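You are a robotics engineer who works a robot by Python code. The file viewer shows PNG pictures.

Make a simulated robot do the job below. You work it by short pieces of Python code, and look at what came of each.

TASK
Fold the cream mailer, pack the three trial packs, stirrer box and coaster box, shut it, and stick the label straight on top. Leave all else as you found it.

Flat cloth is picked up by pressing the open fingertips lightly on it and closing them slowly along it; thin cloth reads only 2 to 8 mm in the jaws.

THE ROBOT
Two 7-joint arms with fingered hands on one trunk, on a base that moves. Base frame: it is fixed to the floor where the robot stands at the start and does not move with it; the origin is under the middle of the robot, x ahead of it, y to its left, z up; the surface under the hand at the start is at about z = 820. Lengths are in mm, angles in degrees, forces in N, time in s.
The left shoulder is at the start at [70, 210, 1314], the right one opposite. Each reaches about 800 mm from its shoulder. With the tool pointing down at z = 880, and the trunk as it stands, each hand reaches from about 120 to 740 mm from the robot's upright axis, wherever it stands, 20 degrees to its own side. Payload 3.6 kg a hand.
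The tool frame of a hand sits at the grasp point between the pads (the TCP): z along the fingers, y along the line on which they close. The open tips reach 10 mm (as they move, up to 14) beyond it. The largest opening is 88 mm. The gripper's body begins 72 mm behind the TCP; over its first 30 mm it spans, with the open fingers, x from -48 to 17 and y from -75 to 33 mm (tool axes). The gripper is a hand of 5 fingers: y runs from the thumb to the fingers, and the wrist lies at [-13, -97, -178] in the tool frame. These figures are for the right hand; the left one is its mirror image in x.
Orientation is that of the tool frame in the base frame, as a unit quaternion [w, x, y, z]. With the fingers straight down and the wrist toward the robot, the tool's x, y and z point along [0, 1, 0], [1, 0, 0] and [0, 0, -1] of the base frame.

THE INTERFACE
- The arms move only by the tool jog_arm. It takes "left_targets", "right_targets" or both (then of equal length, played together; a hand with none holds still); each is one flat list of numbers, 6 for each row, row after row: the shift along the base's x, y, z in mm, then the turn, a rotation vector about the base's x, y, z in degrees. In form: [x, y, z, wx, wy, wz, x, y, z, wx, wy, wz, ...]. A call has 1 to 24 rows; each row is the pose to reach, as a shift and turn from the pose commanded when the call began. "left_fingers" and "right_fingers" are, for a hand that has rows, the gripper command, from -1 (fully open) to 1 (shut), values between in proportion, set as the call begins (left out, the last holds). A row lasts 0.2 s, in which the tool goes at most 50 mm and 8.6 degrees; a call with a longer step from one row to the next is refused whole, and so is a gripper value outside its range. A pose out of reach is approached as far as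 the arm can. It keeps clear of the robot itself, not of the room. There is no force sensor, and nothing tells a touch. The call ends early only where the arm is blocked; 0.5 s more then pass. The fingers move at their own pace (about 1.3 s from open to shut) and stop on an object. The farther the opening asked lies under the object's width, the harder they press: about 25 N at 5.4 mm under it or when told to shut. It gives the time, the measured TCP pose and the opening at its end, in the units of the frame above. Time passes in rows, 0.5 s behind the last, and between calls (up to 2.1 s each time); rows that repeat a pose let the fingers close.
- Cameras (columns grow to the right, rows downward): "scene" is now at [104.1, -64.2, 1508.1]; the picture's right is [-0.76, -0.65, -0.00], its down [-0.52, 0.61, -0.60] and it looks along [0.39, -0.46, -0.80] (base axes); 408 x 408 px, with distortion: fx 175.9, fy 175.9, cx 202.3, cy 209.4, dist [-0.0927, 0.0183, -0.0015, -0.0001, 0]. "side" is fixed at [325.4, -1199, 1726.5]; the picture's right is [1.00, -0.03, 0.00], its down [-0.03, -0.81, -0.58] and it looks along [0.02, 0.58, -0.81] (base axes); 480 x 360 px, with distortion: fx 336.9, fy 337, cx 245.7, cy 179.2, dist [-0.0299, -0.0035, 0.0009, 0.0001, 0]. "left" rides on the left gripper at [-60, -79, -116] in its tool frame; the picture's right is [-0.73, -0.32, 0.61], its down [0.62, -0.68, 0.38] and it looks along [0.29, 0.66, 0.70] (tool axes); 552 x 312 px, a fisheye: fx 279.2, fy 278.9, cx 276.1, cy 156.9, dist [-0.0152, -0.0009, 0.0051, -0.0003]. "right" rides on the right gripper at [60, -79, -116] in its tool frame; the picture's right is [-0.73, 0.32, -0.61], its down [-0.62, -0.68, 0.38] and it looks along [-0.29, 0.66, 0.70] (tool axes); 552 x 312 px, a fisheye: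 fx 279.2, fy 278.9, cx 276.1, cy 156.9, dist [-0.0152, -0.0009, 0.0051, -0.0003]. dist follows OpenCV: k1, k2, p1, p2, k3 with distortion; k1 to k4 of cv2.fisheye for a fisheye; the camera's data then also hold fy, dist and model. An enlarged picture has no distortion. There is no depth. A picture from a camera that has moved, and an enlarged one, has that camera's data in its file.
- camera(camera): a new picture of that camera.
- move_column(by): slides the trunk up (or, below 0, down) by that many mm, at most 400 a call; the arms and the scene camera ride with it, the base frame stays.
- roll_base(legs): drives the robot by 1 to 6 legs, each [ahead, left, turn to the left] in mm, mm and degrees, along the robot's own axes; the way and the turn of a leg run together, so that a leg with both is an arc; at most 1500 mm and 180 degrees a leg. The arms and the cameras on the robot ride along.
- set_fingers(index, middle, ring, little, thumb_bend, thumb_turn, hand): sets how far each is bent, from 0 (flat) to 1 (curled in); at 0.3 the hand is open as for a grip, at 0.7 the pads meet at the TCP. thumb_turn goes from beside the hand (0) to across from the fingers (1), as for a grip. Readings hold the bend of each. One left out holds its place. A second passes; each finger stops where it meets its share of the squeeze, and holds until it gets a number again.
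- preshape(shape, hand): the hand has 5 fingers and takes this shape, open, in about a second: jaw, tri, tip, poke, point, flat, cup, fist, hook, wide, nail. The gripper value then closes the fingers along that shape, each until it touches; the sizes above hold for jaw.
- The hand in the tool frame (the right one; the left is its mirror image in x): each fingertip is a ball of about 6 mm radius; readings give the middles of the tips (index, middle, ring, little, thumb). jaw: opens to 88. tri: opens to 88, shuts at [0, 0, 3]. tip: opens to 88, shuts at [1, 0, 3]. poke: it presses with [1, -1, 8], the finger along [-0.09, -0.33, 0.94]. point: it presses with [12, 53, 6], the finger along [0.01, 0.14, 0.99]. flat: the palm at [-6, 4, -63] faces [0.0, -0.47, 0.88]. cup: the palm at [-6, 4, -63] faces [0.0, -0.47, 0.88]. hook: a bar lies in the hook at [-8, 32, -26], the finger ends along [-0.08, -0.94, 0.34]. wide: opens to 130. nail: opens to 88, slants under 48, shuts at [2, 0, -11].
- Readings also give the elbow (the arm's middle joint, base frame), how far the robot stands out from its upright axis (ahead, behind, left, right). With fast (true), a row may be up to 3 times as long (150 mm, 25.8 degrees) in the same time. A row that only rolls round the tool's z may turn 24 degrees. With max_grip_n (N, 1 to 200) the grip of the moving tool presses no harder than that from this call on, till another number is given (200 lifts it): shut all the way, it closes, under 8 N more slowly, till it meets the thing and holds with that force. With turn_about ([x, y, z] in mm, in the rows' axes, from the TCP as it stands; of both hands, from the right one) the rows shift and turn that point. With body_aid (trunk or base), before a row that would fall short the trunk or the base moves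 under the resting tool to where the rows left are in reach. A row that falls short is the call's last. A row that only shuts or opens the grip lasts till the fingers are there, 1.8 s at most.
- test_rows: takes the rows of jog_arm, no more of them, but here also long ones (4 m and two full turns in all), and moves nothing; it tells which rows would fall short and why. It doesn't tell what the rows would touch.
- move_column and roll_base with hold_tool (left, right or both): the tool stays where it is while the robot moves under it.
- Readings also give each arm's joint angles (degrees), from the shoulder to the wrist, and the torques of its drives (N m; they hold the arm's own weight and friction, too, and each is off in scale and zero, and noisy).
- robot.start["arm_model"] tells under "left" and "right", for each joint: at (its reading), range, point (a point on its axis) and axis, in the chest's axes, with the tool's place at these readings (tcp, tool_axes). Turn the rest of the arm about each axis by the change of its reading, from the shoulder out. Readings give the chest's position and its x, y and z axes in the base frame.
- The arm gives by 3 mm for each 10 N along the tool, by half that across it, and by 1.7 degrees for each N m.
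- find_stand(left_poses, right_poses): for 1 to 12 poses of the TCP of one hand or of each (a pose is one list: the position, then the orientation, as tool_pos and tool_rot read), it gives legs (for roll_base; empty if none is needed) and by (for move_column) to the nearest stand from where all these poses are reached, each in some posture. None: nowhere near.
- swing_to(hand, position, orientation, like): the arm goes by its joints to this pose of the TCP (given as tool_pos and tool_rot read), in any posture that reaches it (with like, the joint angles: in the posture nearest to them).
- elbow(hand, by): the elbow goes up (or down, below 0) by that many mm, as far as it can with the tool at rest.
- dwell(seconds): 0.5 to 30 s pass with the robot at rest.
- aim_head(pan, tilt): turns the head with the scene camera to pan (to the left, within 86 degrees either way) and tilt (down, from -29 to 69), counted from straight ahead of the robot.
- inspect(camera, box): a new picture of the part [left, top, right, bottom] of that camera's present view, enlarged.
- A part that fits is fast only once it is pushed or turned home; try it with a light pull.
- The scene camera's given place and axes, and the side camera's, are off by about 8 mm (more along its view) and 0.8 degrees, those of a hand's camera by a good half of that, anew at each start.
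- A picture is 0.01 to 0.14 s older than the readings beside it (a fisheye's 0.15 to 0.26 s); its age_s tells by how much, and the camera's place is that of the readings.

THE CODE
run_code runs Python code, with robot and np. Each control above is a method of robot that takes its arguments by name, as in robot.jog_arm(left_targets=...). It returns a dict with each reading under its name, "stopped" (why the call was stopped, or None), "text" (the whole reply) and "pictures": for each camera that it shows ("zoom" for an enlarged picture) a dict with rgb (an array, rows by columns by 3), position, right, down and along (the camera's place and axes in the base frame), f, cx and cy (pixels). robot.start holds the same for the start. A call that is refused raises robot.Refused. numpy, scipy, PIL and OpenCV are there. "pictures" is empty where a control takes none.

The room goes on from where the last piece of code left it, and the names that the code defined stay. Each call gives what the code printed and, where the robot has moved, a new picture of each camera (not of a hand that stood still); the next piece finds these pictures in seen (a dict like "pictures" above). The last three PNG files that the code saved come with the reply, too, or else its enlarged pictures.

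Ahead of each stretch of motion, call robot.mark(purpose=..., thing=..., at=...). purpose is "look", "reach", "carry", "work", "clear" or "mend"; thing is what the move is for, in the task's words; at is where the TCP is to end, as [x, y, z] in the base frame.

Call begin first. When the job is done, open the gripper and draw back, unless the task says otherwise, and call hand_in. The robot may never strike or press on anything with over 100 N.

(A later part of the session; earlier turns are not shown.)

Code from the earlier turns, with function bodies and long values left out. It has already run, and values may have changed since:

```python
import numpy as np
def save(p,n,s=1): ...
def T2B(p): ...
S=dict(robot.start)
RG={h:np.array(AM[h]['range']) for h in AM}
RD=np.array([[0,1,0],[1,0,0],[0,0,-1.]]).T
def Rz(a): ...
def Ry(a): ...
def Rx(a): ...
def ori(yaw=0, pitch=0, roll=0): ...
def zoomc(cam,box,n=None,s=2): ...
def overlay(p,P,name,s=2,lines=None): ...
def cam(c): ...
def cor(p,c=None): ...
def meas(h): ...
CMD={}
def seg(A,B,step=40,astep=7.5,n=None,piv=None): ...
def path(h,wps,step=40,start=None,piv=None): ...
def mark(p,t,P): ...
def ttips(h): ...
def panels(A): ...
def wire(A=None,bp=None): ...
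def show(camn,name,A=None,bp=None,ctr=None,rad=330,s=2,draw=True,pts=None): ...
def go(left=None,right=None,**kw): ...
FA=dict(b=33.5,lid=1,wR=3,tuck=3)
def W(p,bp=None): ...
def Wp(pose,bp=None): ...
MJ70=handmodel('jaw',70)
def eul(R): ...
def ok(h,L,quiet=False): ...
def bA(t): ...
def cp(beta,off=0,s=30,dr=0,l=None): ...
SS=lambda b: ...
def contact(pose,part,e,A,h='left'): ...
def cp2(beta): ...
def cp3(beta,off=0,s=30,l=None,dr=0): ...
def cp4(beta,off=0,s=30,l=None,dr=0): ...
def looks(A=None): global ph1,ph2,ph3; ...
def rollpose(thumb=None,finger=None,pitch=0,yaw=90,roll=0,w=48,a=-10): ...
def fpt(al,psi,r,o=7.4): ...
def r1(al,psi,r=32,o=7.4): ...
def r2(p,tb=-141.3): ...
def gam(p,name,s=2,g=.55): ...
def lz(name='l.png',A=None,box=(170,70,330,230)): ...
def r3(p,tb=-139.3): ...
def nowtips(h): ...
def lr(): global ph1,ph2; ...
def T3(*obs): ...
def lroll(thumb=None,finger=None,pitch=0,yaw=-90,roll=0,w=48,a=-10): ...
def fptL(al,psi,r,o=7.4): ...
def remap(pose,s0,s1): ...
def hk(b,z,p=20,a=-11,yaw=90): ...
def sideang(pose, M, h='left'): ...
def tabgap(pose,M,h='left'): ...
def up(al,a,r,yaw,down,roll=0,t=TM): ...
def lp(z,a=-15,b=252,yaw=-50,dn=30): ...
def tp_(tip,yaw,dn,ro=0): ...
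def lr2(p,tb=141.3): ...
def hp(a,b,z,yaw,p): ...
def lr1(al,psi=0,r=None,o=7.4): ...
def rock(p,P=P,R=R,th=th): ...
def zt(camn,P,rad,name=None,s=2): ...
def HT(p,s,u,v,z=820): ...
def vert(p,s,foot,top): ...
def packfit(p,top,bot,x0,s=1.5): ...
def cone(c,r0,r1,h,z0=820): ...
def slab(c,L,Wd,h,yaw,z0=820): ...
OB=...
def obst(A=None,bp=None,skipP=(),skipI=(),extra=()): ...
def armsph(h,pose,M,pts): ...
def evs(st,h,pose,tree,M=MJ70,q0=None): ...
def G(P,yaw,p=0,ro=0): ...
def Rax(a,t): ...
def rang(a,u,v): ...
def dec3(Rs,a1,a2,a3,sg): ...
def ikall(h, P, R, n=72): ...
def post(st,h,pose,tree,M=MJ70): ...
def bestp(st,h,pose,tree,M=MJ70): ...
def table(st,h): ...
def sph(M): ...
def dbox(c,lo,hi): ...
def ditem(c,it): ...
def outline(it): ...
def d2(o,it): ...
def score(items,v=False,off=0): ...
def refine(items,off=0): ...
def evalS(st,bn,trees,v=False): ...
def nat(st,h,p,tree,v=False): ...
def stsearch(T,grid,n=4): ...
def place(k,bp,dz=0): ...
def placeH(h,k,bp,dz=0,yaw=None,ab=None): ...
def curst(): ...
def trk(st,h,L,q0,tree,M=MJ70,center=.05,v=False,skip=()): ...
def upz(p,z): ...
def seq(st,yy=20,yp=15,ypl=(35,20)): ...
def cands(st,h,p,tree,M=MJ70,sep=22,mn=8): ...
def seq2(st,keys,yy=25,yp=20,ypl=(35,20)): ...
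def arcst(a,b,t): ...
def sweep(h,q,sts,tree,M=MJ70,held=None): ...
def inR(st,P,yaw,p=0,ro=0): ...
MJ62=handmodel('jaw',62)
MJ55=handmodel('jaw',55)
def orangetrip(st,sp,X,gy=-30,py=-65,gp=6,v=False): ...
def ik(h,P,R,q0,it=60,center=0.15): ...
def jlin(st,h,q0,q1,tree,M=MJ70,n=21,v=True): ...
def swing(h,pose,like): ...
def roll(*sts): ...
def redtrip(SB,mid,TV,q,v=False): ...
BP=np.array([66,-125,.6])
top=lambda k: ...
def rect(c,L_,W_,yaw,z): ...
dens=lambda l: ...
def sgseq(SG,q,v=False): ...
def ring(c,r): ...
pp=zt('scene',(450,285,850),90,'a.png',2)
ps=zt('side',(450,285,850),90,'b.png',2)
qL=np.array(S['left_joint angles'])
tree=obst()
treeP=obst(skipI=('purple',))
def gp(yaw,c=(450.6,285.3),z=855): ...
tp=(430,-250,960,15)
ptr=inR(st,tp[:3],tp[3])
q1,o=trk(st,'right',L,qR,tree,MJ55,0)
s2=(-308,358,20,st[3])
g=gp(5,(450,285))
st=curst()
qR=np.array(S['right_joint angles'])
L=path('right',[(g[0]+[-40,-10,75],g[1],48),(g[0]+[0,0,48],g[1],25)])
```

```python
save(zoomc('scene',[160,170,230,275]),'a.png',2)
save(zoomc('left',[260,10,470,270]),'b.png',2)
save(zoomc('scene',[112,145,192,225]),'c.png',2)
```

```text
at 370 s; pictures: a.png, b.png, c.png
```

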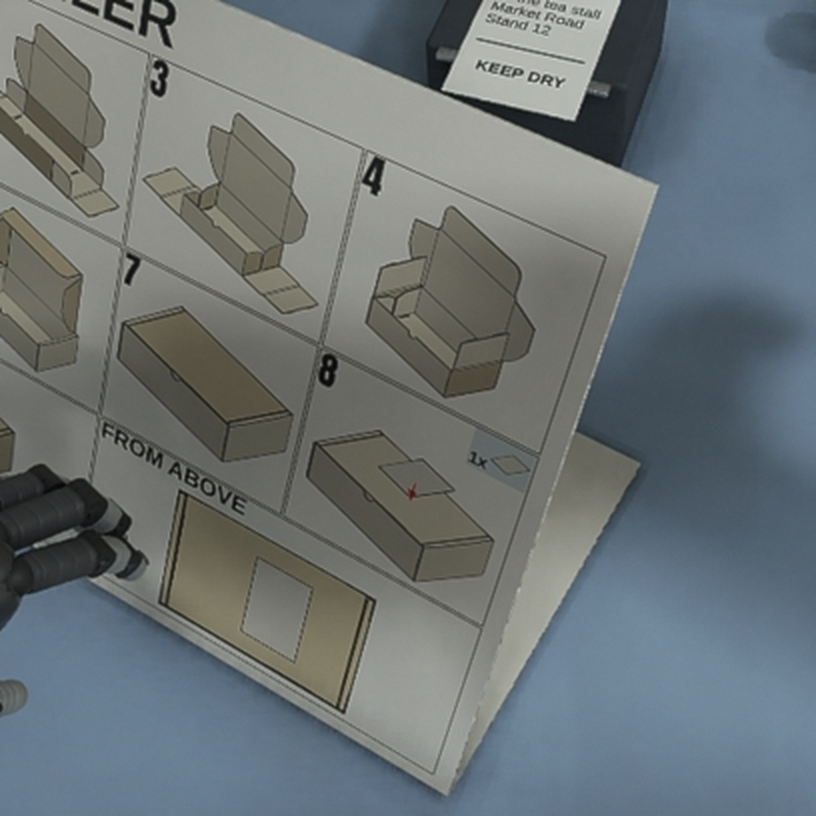

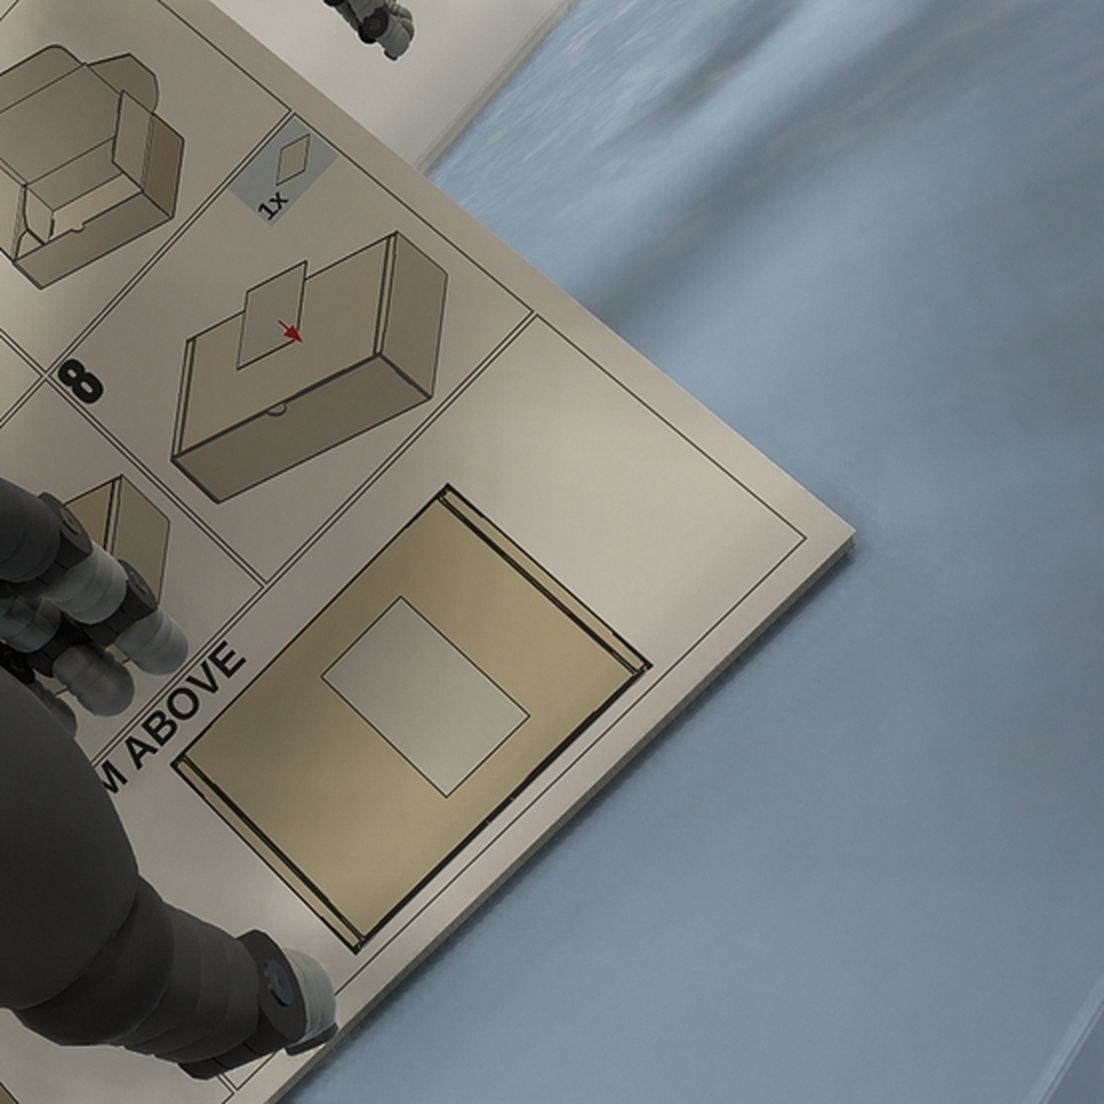

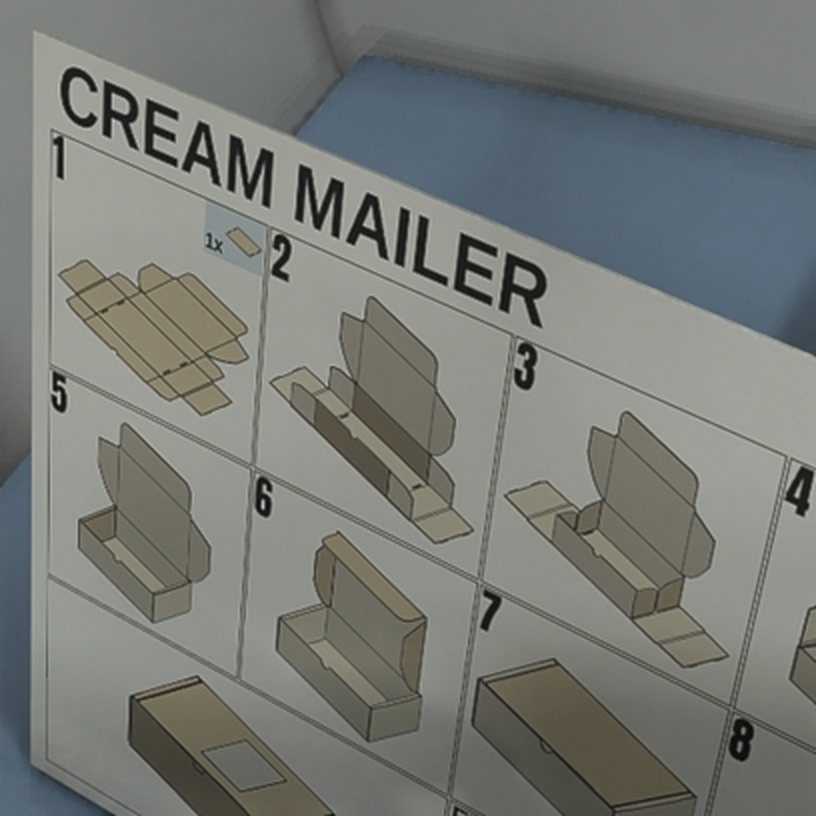

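```python
go(right=L)
pp=zt('scene',(450,285,860),110,'a.png',2); ps=zt('side',(450,285,860),110,'b.png',2)
pr=cor(cam('right')); overlay(pr,None,'c.png',2,[T2B(ring(np.array([450,285,820.]),27)),T2B(ring(np.array([450,285,875.5]),18))])
```

```text
left [-43.5 631.2 929.8] err [-0.2 -0.1  0.8] 0.3 w 60.0 q [ 20.  83. -69. 138. -28. -17.  82.] elb [-385.  877. 1192.]
right [449.1 287.3 899.8] err [-0.8  0.3 -3.2] 0.3 w 67.1 q [ 62.  36. -67.  56.  45. -52.  41.] elb [ 102.  114. 1130.]
at 372 s; pictures: scene, right, side, a.png, b.png, c.png
```

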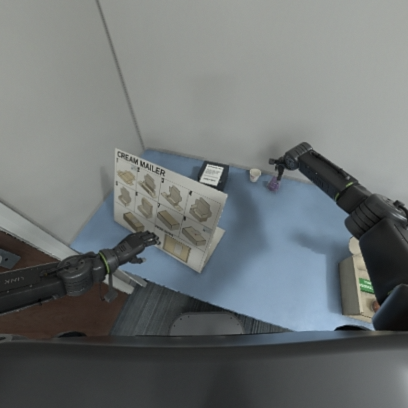

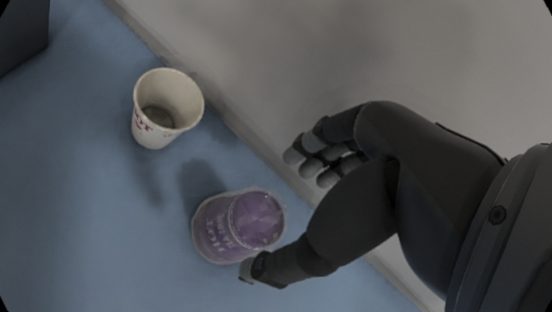

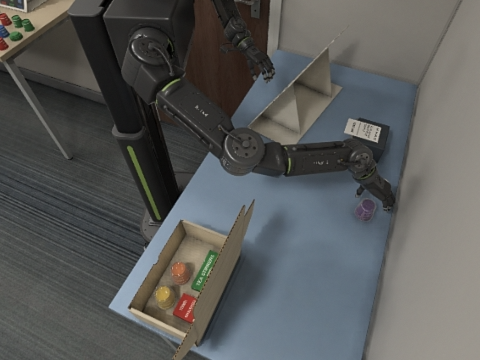

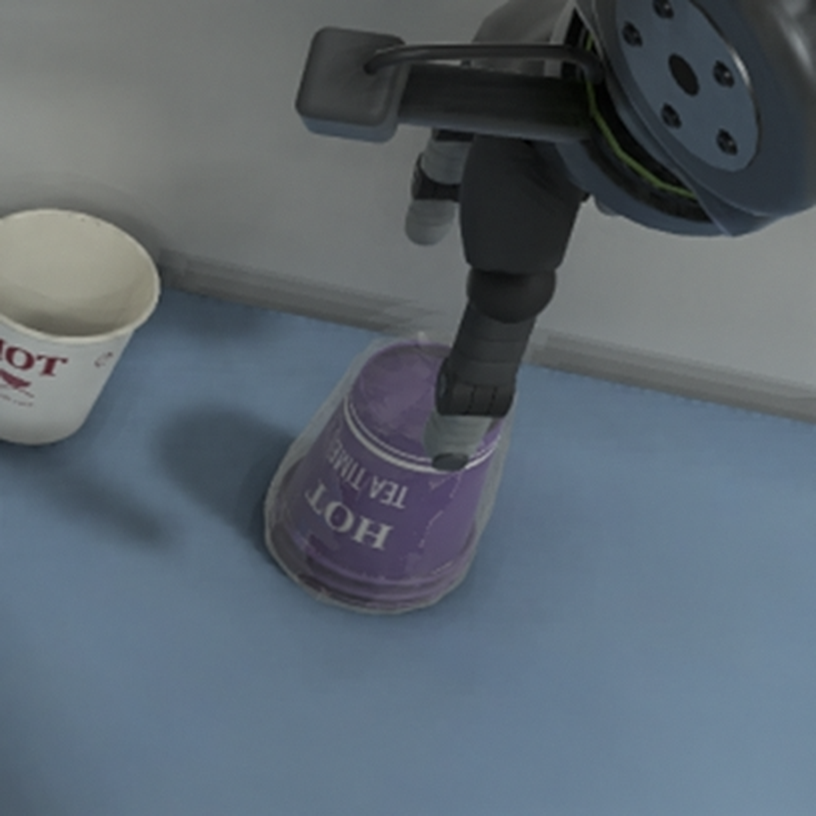

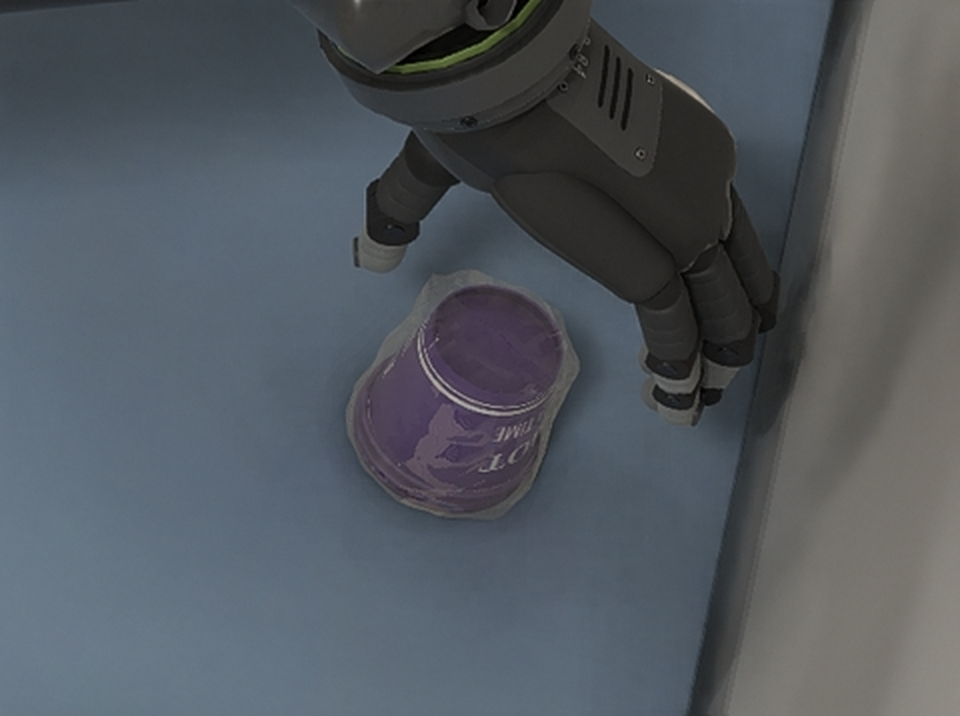

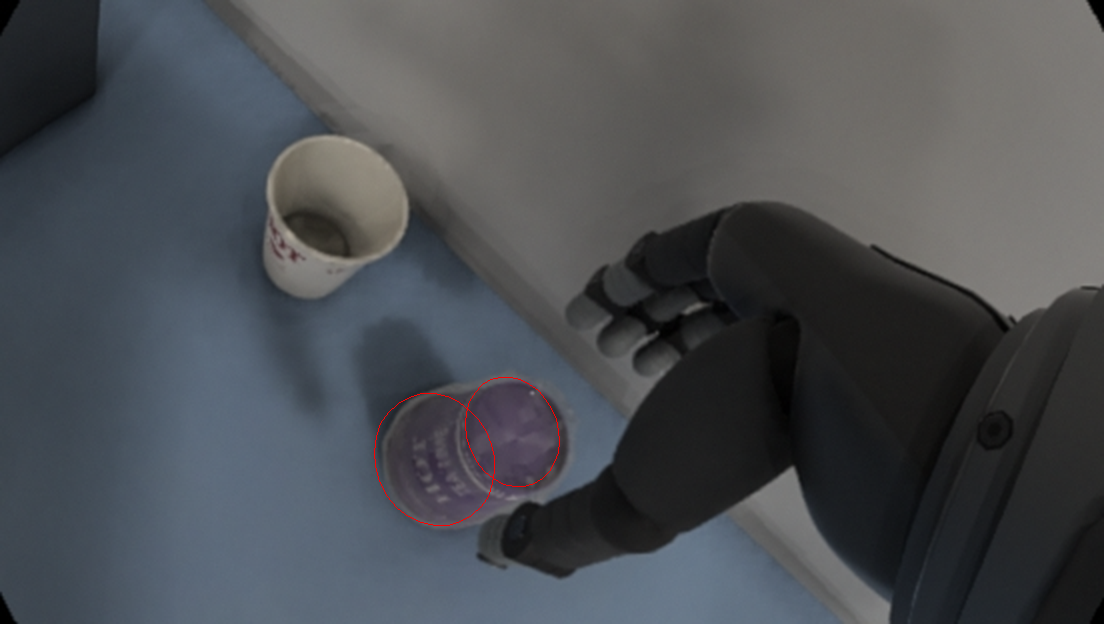

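```python
g=gp(5,(450.8,283.5),857)
go(right=seg(CMD['right'],g,n=3))
go(right=[g],right_fingers=1,max_grip_n=10)
print(ttips('right'))
```

```text
left [-43.6 631.2 929.7] err [-0.2  0.   0.7] 0.3 w 60.0 q [ 20.  83. -69. 138. -28. -17.  82.] elb [-386.  873. 1188.]
right [451.4 287.7 856.7] err [ 0.8  2.3 -0.3] 0.1 w 67.1 q [ 59.  32. -67.  47.  44. -45.  40.] elb [ 102.  136. 1115.]
left [-43.5 631.3 929.7] err [-0.1  0.   0.7] 0.3 w 60.0 q [ 20.  83. -69. 138. -28. -17.  82.] elb [-386.  873. 1188.]
right [451.5 287.7 856.9] err [ 0.9  2.2 -0.1] 0.1 w 40.4 q [ 59.  32. -67.  47.  44. -45.  40.] elb [ 102.  136. 1115.]
[[473.80649826 294.72955587 853.1655459 ]
 [478.60376638 280.98932705 852.18456139]
 [471.15143042 266.20069801 856.11764412]
 [466.79624779 253.99924596 867.04316251]
 [419.77385198 284.65110817 854.23700636]]
at 375 s; pictures: scene, right, side
```

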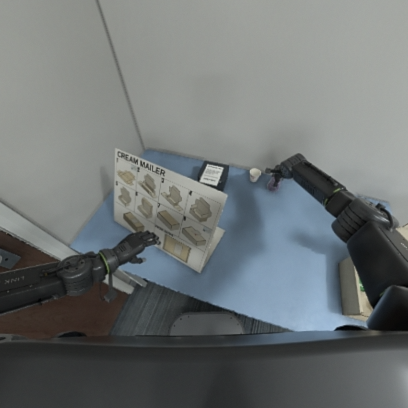

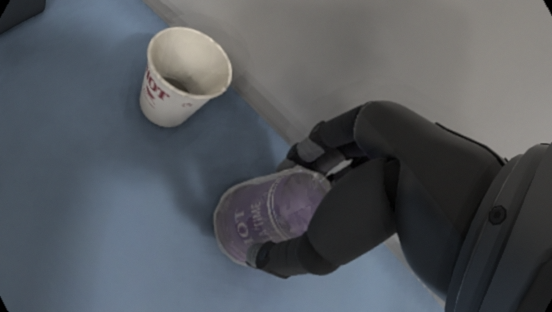

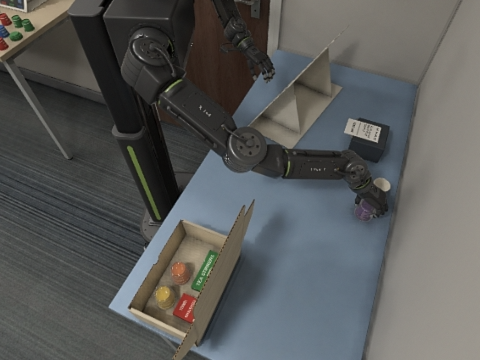

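```python
def PT_(name,A,pt):
    panels({**FA,**A}); R,t=panels.T[name]; return R@np.array([pt[0],pt[1],821.7+(pt[2] if len(pt)>2 else 0)])+t,R
def frameyz(y,z):
    y=np.array(y,float); z=np.array(z,float); return np.c_[np.cross(y,z),y,z]
def wingpose(h,th,thh,al,hh=122,d=44,lid=None,lidh=None,off=0,bp=None):
    u=1 if h=='left' else -1; n='wL' if u>0 else 'wR'; lid=FA['lid'] if lid is None else lid; lidh=lid if lidh is None else lidh
    P,_=PT_(n,{n:th,'lid':lid},(164.5+hh,u*(123.5+d),-off)); _,R=PT_(n,{n:thh,'lid':lidh},(0,0))
    a=np.radians(al); return Wp((P,R@frameyz([0,0,-1],[-np.sin(a),-u*np.cos(a),0])),bp)
def tuckpose(ta,pitch,s=52,b=-20,yaw=0,lid=None,off=0,bp=None,ro=0):
    lid=FA['lid'] if lid is None else lid
    P,_=PT_('tuck',{'tuck':ta,'lid':lid},(334.5+s,b,-off)); return Wp((P,Ry(-pitch)@Rz(yaw)@Rx(ro)@RD),bp)
OBp=OB.pop('purple'); OB['purple']=OBp-[*OBp[:,:2].mean(0),0]+[*W((-37,70,0))[:2],3]
def closeplan(al=40):
    T=[]
    T.append(('right',[tuckpose(0,10)],obst({**FA,'tuck':0})))
    T.append(('right',[tuckpose(95,75)],obst({**FA,'tuck':95})))
    for h in ('left','right'):
        T.append((h,[wingpose(h,0,10,al)],obst({**FA,'tuck':65})))
        T.append((h,[wingpose(h,90,65,al)],obst({**FA,'tuck':65,'wL':90,'wR':90})))
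    return T
for stc in [(-420,-125,0,1242),(-380,-125,0,1242),(-460,-125,0,1242),(-420,-125,0,1320),(-420,-125,0,1170)]:
    print(stc)
    for h,ps,tr in closeplan(): nat(stc,h,ps[0],tr,True)
print(RG['right'])
```

```text
(-420, -125, 0, 1242)
    right [ 169. -144. 1121.] [ 1. 10.  0.] sc 2 [  97.   24.  -92.  100. -129.   78. -100.] mg 3 E [ -59. -432. 1279.] d 138 D 430
    right [ 114. -144. 1068.] [ 1. 75.  0.] sc 66 [ 12.  12. -47. 111. -84. -48.  83.] mg 33 E [-265. -377.  950.] d 84 D 388
    left [ 161.   44. 1021.] [ 11.  -3. -49.] sc 81 [  47.   56.  -54.  103. -116.   37. -110.] mg 41 E [-198.  330. 1124.] d 131 D 417
    left [ 118.   -1. 1024.] [ 66.  -1. -47.] sc -15 [   8.  -18.  -13.  122.  140.   79. -102.] mg 2 E [-279.  -14.  960.] d 103 D 340
    right [ 165. -291. 1021.] [-9. -3. 49.] sc 85 [  51.   57.  -59.  101. -112.   35. -113.] mg 43 E [-194. -577. 1137.] d 126 D 424
    right [ 120. -248. 1024.] [-64.  -1.  47.] sc -3 [   9.  -15.  -13.  122.  143.   81. -101.] mg 0 E [-273. -248.  956.] d 103 D 339
(-380, -125, 0, 1242)
    right [ 169. -144. 1121.] [ 1. 10.  0.] sc -18 [ 104.   26.  -99.  109. -126.   79.  -91.] mg 2 E [ -28. -440. 1310.] d 138 D 394
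    right [ 114. -144. 1068.] [ 1. 75.  0.] sc 54 [ 10.  16. -52. 117.  95.  53. -99.] mg 27 E [-241. -395.  949.] d 84 D 362
    left [ 161.   44. 1021.] [ 11.  -3. -49.] sc 62 [  26.   52.  -29.  113. -122.   48. -113.] mg 31 E [-197.  320. 1072.] d 131 D 379
    left [ 118.   -1. 1024.] [ 66.  -1. -47.] sc -57 [   0.  -21.  -15.  130.  137.   78. -105.] mg 2 E [-279.  -30.  959.] d 103 D 305
    right [ 165. -291. 1021.] [-9. -3. 49.] sc 66 [  61.   66.  -75.  111. -119.   27.  -98.] mg 33 E [-173. -601. 1175.] d 126 D 386
    right [ 120. -248. 1024.] [-64.  -1.  47.] sc -46 [   1.  -18.  -15.  130.  140.   80. -105.] mg 1 E [-273. -230.  954.] d 103 D 304
(-460, -125, 0, 1242)
    right [ 169. -144. 1121.] [ 1. 10.  0.] sc 9 [  95.   21.  -90.   89. -130.   75. -107.] mg 6 E [ -93. -417. 1268.] d 138 D 467
    right [ 114. -144. 1068.] [ 1. 75.  0.] sc 67 [ 18.  11. -45. 103.  97.  46. -94.] mg 34 E [-277. -369.  958.] d 84 D 416
    left [ 161.   44. 1021.] [ 11.  -3. -49.] sc 94 [  58.   53.  -64.   93. -109.   34. -115.] mg 47 E [-207.  316. 1142.] d 131 D 455
    left [ 118.   -1. 1024.] [ 66.  -1. -47.] sc 8 [  15.  -19.   -9.  114.  141.   77. -101.] mg 4 E [-287.  -16.  970.] d 103 D 376
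    right [ 165. -291. 1021.] [-9. -3. 49.] sc 92 [ 56.  51. -61.  91.  75. -35.  59.] mg 46 E [-206. -557. 1137.] d 126 D 462
    right [ 120. -248. 1024.] [-64.  -1.  47.] sc 6 [  15.  -20.   -7.  114.  143.   75. -104.] mg 3 E [-287. -226.  972.] d 103 D 375
(-420, -125, 0, 1320)
    right [ 169. -144. 1121.] [ 1. 10.  0.] sc 15 [ 91.  24. -99. 100.  42. -73.  86.] mg 8 E [ -56. -430. 1323.] d 138 D 431
    right [ 114. -144. 1068.] [ 1. 75.  0.] sc 65 [  7.   9. -44.  98.  76.  46. -76.] mg 32 E [-293. -363. 1019.] d 84 D 437
    left [ 161.   44. 1021.] [ 11.  -3. -49.] sc 96 [ 38.  52. -53.  96.  62. -30.  63.] mg 48 E [-206.  313. 1166.] d 131 D 444
    left [ 118.   -1. 1024.] [ 66.  -1. -47.] sc 15 [  4.  -5. -19. 115. 144.  73. -84.] mg 8 E [-302.   52. 1017.] d 103 D 371
    right [ 165. -291. 1021.] [-9. -3. 49.] sc 100 [  50.   55.  -70.   94. -113.   22. -114.] mg 50 E [-189. -568. 1203.] d 126 D 451
    right [ 120. -248. 1024.] [-64.  -1.  47.] sc 15 [  4.  -3. -19. 115. -34. -73.  96.] mg 8 E [-298. -309. 1018.] d 103 D 371
(-420, -125, 0, 1170)
    right [ 169. -144. 1121.] [ 1. 10.  0.] sc -26 [ 105.   23.  -90.   96. -120.   81. -105.] mg 0 E [ -66. -428. 1249.] d 138 D 442
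    right [ 114. -144. 1068.] [ 1. 75.  0.] sc 49 [  17.   10.  -45.  120.  111.   49. -115.] mg 24 E [-239. -367.  885.] d 79 D 352
    left [ 161.   44. 1021.] [ 11.  -3. -49.] sc 74 [  58.   59.  -56.  107. -111.   44. -107.] mg 37 E [-188.  338. 1088.] d 131 D 404
    left [ 118.   -1. 1024.] [ 66.  -1. -47.] sc -70 [ 124.   25. -134.  126. -131.   79.   12.] mg 2 E [-100.  197. 1315.] d 103 D 325
    right [ 165. -291. 1021.] [-9. -3. 49.] sc 74 [ 57.  58. -55. 105.  72. -44.  69.] mg 37 E [-187. -581. 1088.] d 126 D 411
    right [ 120. -248. 1024.] [-64.  -1.  47.] sc -70 [ 124.   26. -135.  126. -133.   78.   11.] mg 3 E [-103. -449. 1315.] d 103 D 324
[[ -66.  170.]
 [ -23.  147.]
 [-147.  147.]
 [   2.  144.]
 [-164.  164.]
 [ -81.   81.]
 [-172.  172.]]
at 375 s; pictures: none, as the robot has not moved
```

```python
tr0=obst({**FA,'tuck':0}); tr1=obst({**FA,'tuck':95}); trw0=obst({**FA,'tuck':65}); trw1=obst({**FA,'tuck':65,'wL':90,'wR':90})
print(eul(tuckpose(0,0,ro=30)[1]), tuckpose(0,0,ro=30)[1][:,2].round(2))
for stc in [(-420,-125,0,1280),(-470,-125,0,1242),(-470,-125,0,1320),(-520,-125,0,1280)]:
    print(stc)
    print('  tuck',{(p,ro):round(nat(stc,'right',tuckpose(0,p,b=-50,ro=ro),tr0)[0]) for p in (0,15,25) for ro in (0,25,45)},{(p,ro):round(nat(stc,'right',tuckpose(95,p,b=-50,ro=ro),tr1)[0]) for p in (80,) for ro in (0,25,45)})
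    for al in (0,15,30):
        print('  wing al',al,[round(nat(stc,'right',wingpose('right',th,thh,al),tr)[0]) for th,thh,tr in((0,0,trw0),(0,15,trw0),(80,60,trw1),(90,70,trw1))])
```

```text
[ 1. -0. 30.] [-0.01  0.5  -0.87]
(-420, -125, 0, 1280)
  tuck {(0, 0): 8, (0, 25): 43, (0, 45): 73, (15, 0): 11, (15, 25): 53, (15, 45): 74, (25, 0): 11, (25, 25): 57, (25, 45): 70} {(80, 0): 66, (80, 25): 55, (80, 45): 57}
  wing al 0 [81, 112, 62, 56]
  wing al 15 [84, 99, 49, 42]
  wing al 30 [103, 89, 29, 17]
(-470, -125, 0, 1242)
  tuck {(0, 0): 9, (0, 25): 38, (0, 45): 67, (15, 0): 13, (15, 25): 54, (15, 45): 86, (25, 0): 16, (25, 25): 60, (25, 45): 92} {(80, 0): 66, (80, 25): 55, (80, 45): 57}
  wing al 0 [66, 105, 64, 58]
  wing al 15 [79, 115, 54, 40]
  wing al 30 [93, 108, 26, 21]
(-470, -125, 0, 1320)
  tuck {(0, 0): 25, (0, 25): 54, (0, 45): 83, (15, 0): 30, (15, 25): 71, (15, 45): 104, (25, 0): 28, (25, 25): 76, (25, 45): 102} {(80, 0): 66, (80, 25): 55, (80, 45): 57}
  wing al 0 [60, 104, 80, 62]
  wing al 15 [72, 112, 70, 52]
  wing al 30 [90, 126, 48, 33]
(-520, -125, 0, 1280)
  tuck {(0, 0): 23, (0, 25): 51, (0, 45): 74, (15, 0): 33, (15, 25): 69, (15, 45): 95, (25, 0): 36, (25, 25): 78, (25, 45): 108} {(80, 0): 66, (80, 25): 55, (80, 45): 57}
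  wing al 0 [4, 88, 70, 60]
  wing al 15 [47, 107, 66, 50]
  wing al 30 [79, 114, 41, 31]
at 375 s; pictures: none, as the robot has not moved
```

```python
st=curst(); qR=np.array(S['right_joint angles']); qL=np.array(S['left_joint angles']); treeP=obst(skipI=('purple',))
SC=(-460,-125,0,st[3])
for tp in [(450,-230,960,20),(440,-250,960,15),(470,-200,960,20)]:
    ptr=inR(st,tp[:3],tp[3]); L=path('right',[(upz(g,905)[0],g[1],25),ptr],step=48); q1,o=trk(st,'right',L,qR,treeP,MJ55,0); print(tp,ptr[0].round(),o.min(0).round(),q1.round())
    for mid in [None,(-450,300,8),(-470,280,3)]:
        sts=[st]+([(*mid,st[3])] if mid else [])+[SC]
        print('   ',mid,sweep('right',q1,sts,treeP,MJ55,held=np.array([0,0,15,33.])),sweep('left',qL,sts,treeP,MJ62))
    for yaw in (35,45):
        pl=placeH('right','purple',BP,dz=1,yaw=yaw); L2=path('right',[upz(pl,955),pl],start=remap(ptr,st,SC),step=48); q2,o=trk(SC,'right',L2,q1,treeP,MJ55,0); print('    place',yaw,o.min(0).round(),q2.round())
```

```text
(450, -230, 960, 20) [192. 294. 960.] [ 17.  29.  40. 252.   4.] [ 50.  72. -68. 127.  47. -54.  43.]
    None [-20] [35]
    (-450, 300, 8) [83, 12] [62, 70]
    (-470, 280, 3) [48, 12] [62, 70]
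    place 35 [  8.  10.  90. 192.   6.] [ 51.  16. -81.  93.  28. -60.  45.]
    place 45 [ 13.   8.  89. 201.   6.] [ 52.  18. -81.  91.  36. -55.  32.]
(440, -250, 960, 15) [189. 271. 960.] [ 15.  29.  41. 250.   4.] [ 48.  76. -67. 129.  44. -54.  48.]
    None [-17] [35]
    (-450, 300, 8) [70, 12] [62, 70]
    (-470, 280, 3) [32, 12] [62, 70]
    place 35 [  8.  10.  90. 192.   6.] [ 51.  16. -81.  93.  28. -60.  45.]
    place 45 [ 13.   8.  89. 201.   6.] [ 52.  18. -81.  91.  36. -55.  32.]
(470, -200, 960, 20) [200. 329. 960.] [ 20.  29.  40. 252.   4.] [ 52.  64. -68. 124.  45. -59.  44.]
    None [-23] [35]
    (-450, 300, 8) [68, 12] [62, 70]
    (-470, 280, 3) [68, 12] [62, 70]
    place 35 [  9.  10.  90. 193.   6.] [ 52.  17. -81.  93.  28. -60.  45.]
    place 45 [ 14.   8.  89. 202.   5.] [ 53.  18. -81.  91.  36. -55.  33.]
at 375 s; pictures: none, as the robot has not moved
```

```python
pl=placeH('right','purple',BP,dz=1,yaw=45)
mark('carry','purple trial pack',pl[0])
ptr=inR(st,(470,-200,968),25); L=path('right',[(upz(g,905)[0],g[1],25),ptr],step=48)
go(right=L)
qR=np.array(S['right_joint angles']); qL=np.array(S['left_joint angles'])
sts=[st,(-450,290,6,st[3]),SC]
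a,b=sweep('right',qR,sts,treeP,MJ55,held=np.array([0,0,15,33.])),sweep('left',qL,sts,treeP,MJ62); print(a,b)
assert min(a)>15 and min(b)>30 and S['right_width']>28
roll(*sts[1:])
```

```text
left [-43.6 631.2 929.6] err [-0.2  0.   0.6] 0.3 w 60.0 q [ 21.  83. -70. 138. -27. -17.  82.] elb [-386.  873. 1188.]
right [204.  330.4 966.5] err [ 3.7  1.9 -1.5] 0.1 w 36.6 q [ 56.  65. -70. 123.  50. -57.  38.] elb [  43.  -22. 1166.]
[68, 23] [62, 70]
stand [-458.5 -128.3    0.  1244.4] took 3.8
left [-117.7   43.7  927.6] err [0. 0. 0.] 0.0 w 60.0 q [ 21.  83. -70. 138. -27. -17.  82.] elb [-359.  387. 1190.]
right [  12.5 -326.3  967.4] err [0. 0. 0.] 0.0 w 36.4 q [ 56.  65. -70. 123.  51. -56.  37.] elb [-258. -603. 1166.]
at 381 s; pictures: scene, right, left, side
```

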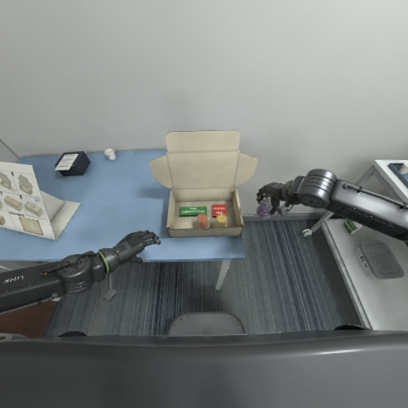

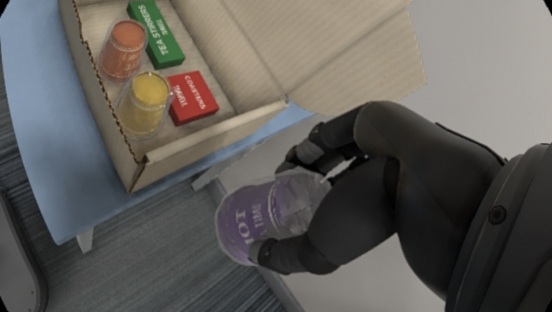

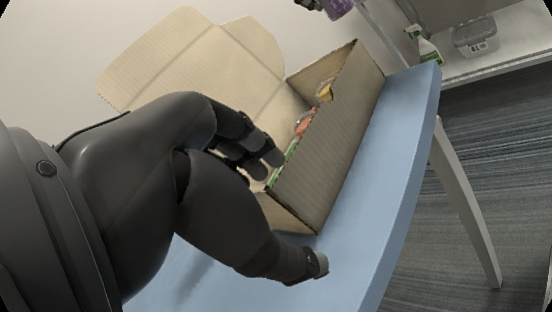

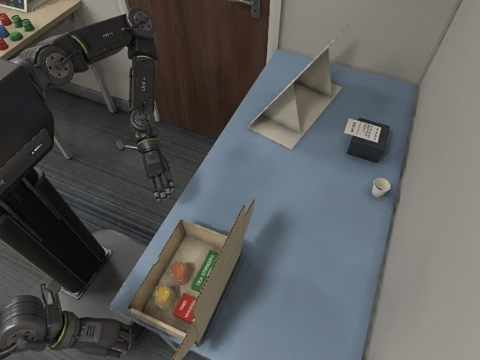

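```python
p1=show('scene','a.png',ctr=W((40,0,950)),rad=260)
p2=show('side','b.png',ctr=W((40,0,950)),rad=260)
p3=show('right','c.png')
st=curst(); qR=np.array(S['right_joint angles'])
for yaw in (45,55):
    pl=placeH('right','purple',BP,dz=1,yaw=yaw); L2=path('right',[upz(pl,958),pl],step=48); q2,o=trk(st,'right',L2,qR,treeP,MJ55,0,True); print(ok('right',L2))
```

```text
mg [21, 18, 16, 14, 14, 15, 19, 22, 27] 
  hand [55, 55, 57, 56, 57, 54, 28, 11, 8] 
  arm [197, 186, 174, 166, 159, 152, 150, 122, 89] 
  body 203.0 dq 8.0 q [ 54.  18. -82.  91.  36. -54.  34.] E [-142. -401. 1071.]
True
  mg [22, 20, 19, 18, 19, 20, 24, 27, 31] 
  hand [55, 55, 57, 57, 58, 53, 26, 7, 5] 
  arm [196, 184, 168, 158, 148, 138, 136, 122, 89] 
  body 211.0 dq 8.0 q [ 55.  18. -83.  89.  46. -50.  19.] E [-138. -405. 1077.]
True
at 381 s; pictures: scene, side, a.png, b.png, c.png
```

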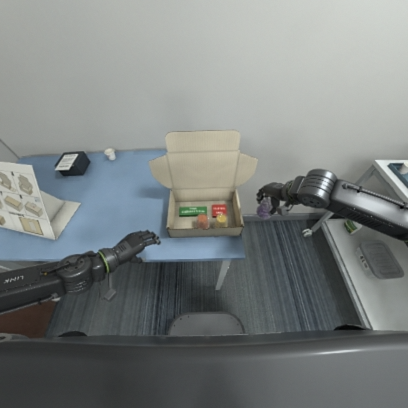

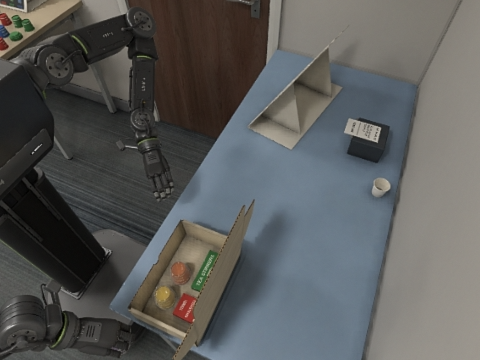

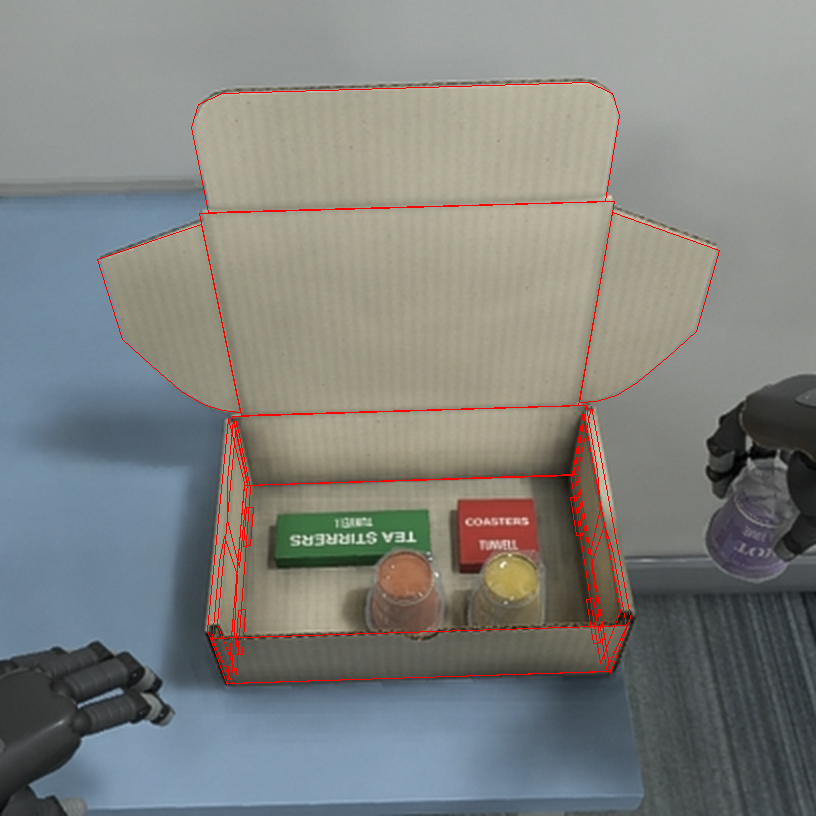

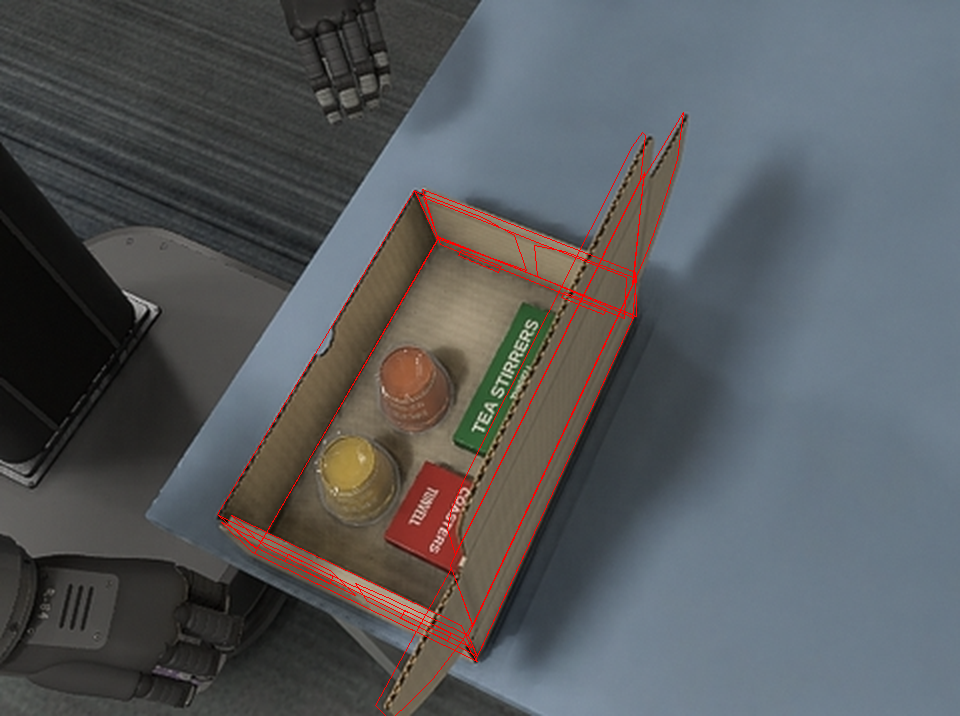

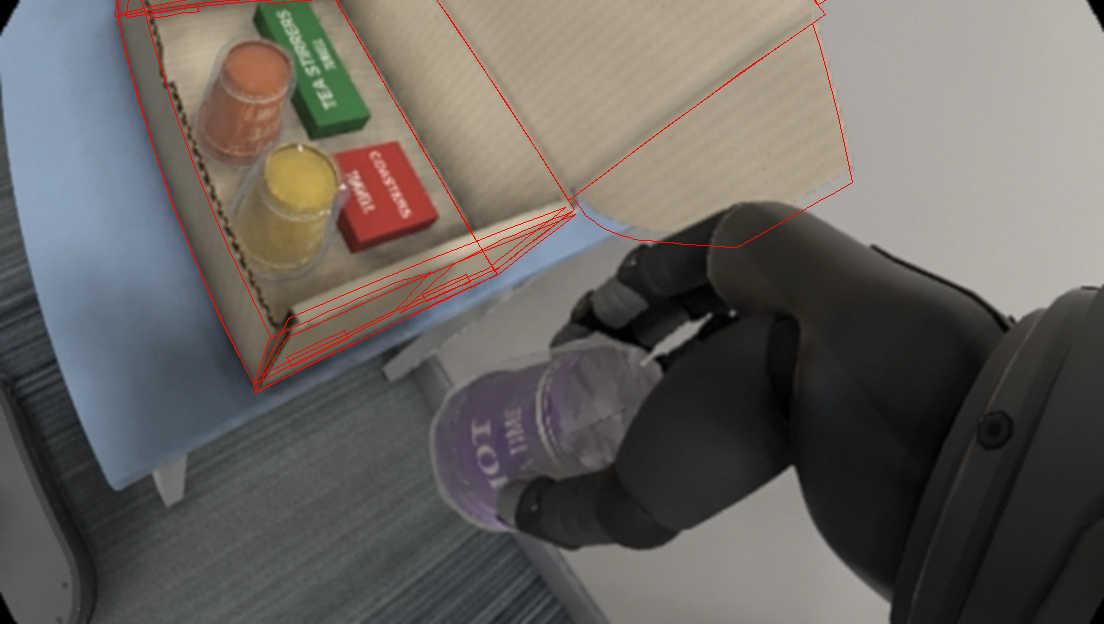

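```python
pl=placeH('right','purple',BP,dz=1.5,yaw=42,ab=(-33,72))
go(right=path('right',[upz(pl,955)],step=48))
P,R=meas('right'); c=P+R@[-2,0,0]
pr=cor(cam('right')); overlay(pr,None,'a.png',2,[T2B(ring(c+[0,0,-37],27)),T2B(ring(np.r_[c[:2],823],27))]+[np.vstack([np.linspace(a,b,8) for a,b in zip(l[:-1],l[1:])]) for l in wire()[:2]])
p=zt('side',W((-20,40,880)),150,'b.png',2)
```

```text
left [-117.8   43.   929.8] err [-0.1 -0.7  2.2] 0.1 w 60.0 q [ 21.  84. -70. 139. -27. -17.  81.] elb [-360.  385. 1188.]
right [ 29.2 -51.5 953.5] err [-1.7  0.4 -1.5] 0.1 w 36.5 q [ 62.  18. -78. 101.  42. -67.  38.] elb [-123. -407. 1110.]
at 383 s; pictures: scene, right, side, a.png, b.png
```

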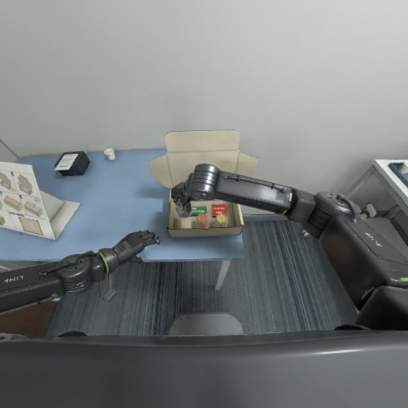

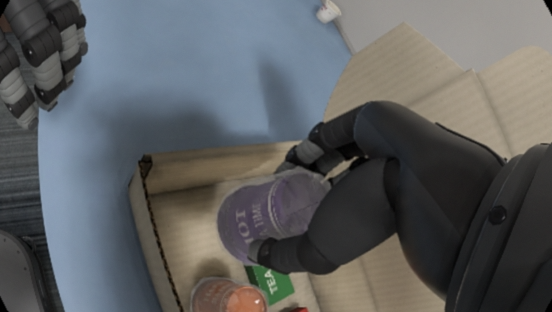

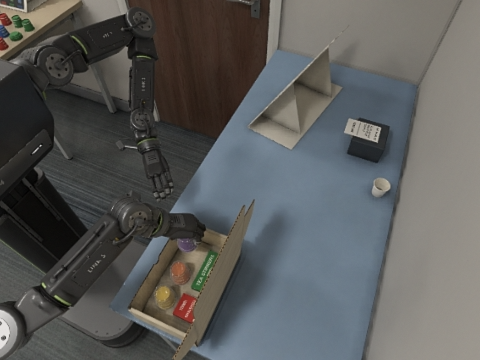

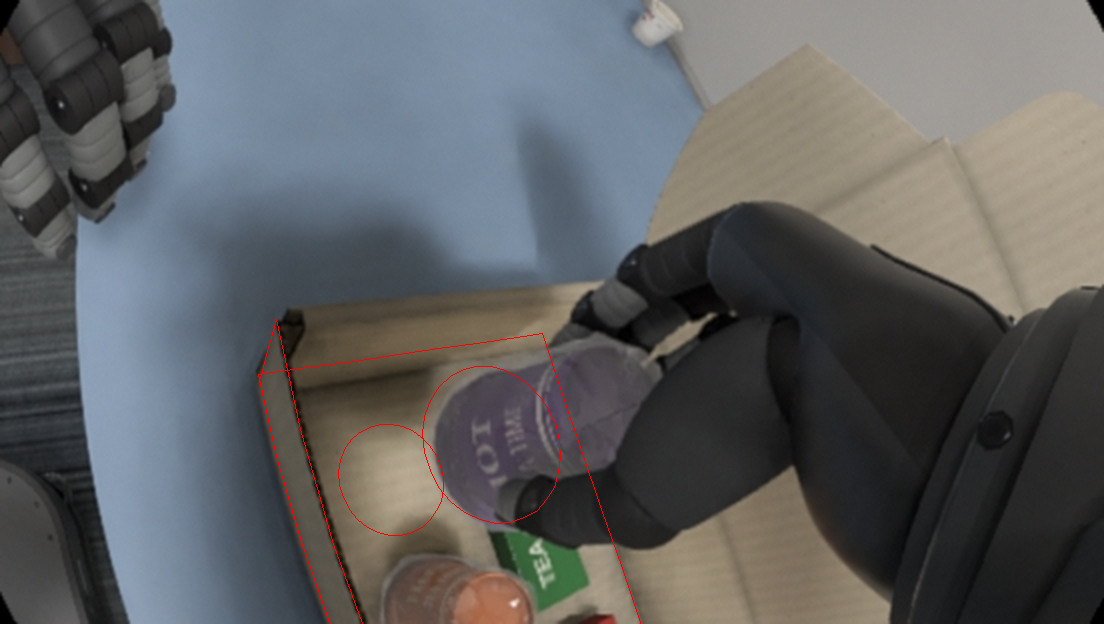

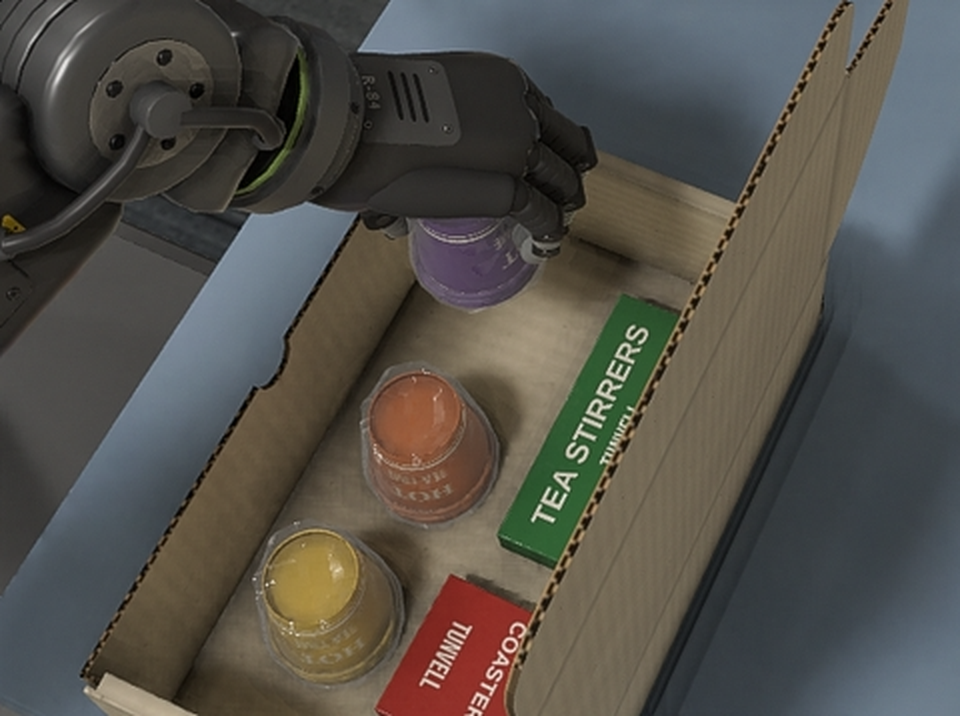

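```python
pl=placeH('right','purple',BP,dz=0,yaw=42,ab=(-33,72))
go(right=path('right',[(upz(pl,872)[0],pl[1],42),(pl[0],pl[1],8)]))
mark('clear','purple trial pack',upz(pl,945)[0])
go(right=[pl],right_fingers=1-54/44)
go(right=path('right',[(upz(pl,940)[0],pl[1],32)]))
p=zt('side',W((-20,0,880)),170,'a.png',2)
```

```text
left [-117.8   43.   929.9] err [-0.1 -0.7  2.3] 0.1 w 60.0 q [ 21.  83. -70. 138. -27. -17.  82.] elb [-358.  389. 1193.]
right [ 29.6 -51.2 859. ] err [-1.3  0.7  0. ] 0.1 w 36.4 q [ 54.  17. -82.  91.  34. -56.  38.] elb [-141. -400. 1068.]
left [-117.7   43.2  929.7] err [ 0.  -0.5  2.1] 0.1 w 60.0 q [ 21.  83. -70. 138. -27. -17.  82.] elb [-358.  389. 1193.]
right [ 29.  -50.5 856.5] err [-1.9  1.4 -2.5] 0.1 w 53.9 q [ 54.  17. -83.  91.  34. -56.  38.] elb [-146. -397. 1073.]
left [-117.8   43.   929.7] err [-0.  -0.7  2.1] 0.1 w 60.0 q [ 21.  83. -70. 138. -27. -17.  82.] elb [-358.  389. 1193.]
right [ 29.2 -51.9 939.9] err [-1.7 -0.1 -0.1] 0.2 w 53.9 q [ 60.  18. -78. 100.  40. -66.  38.] elb [-129. -406. 1101.]
at 387 s; pictures: scene, right, side, a.png
```

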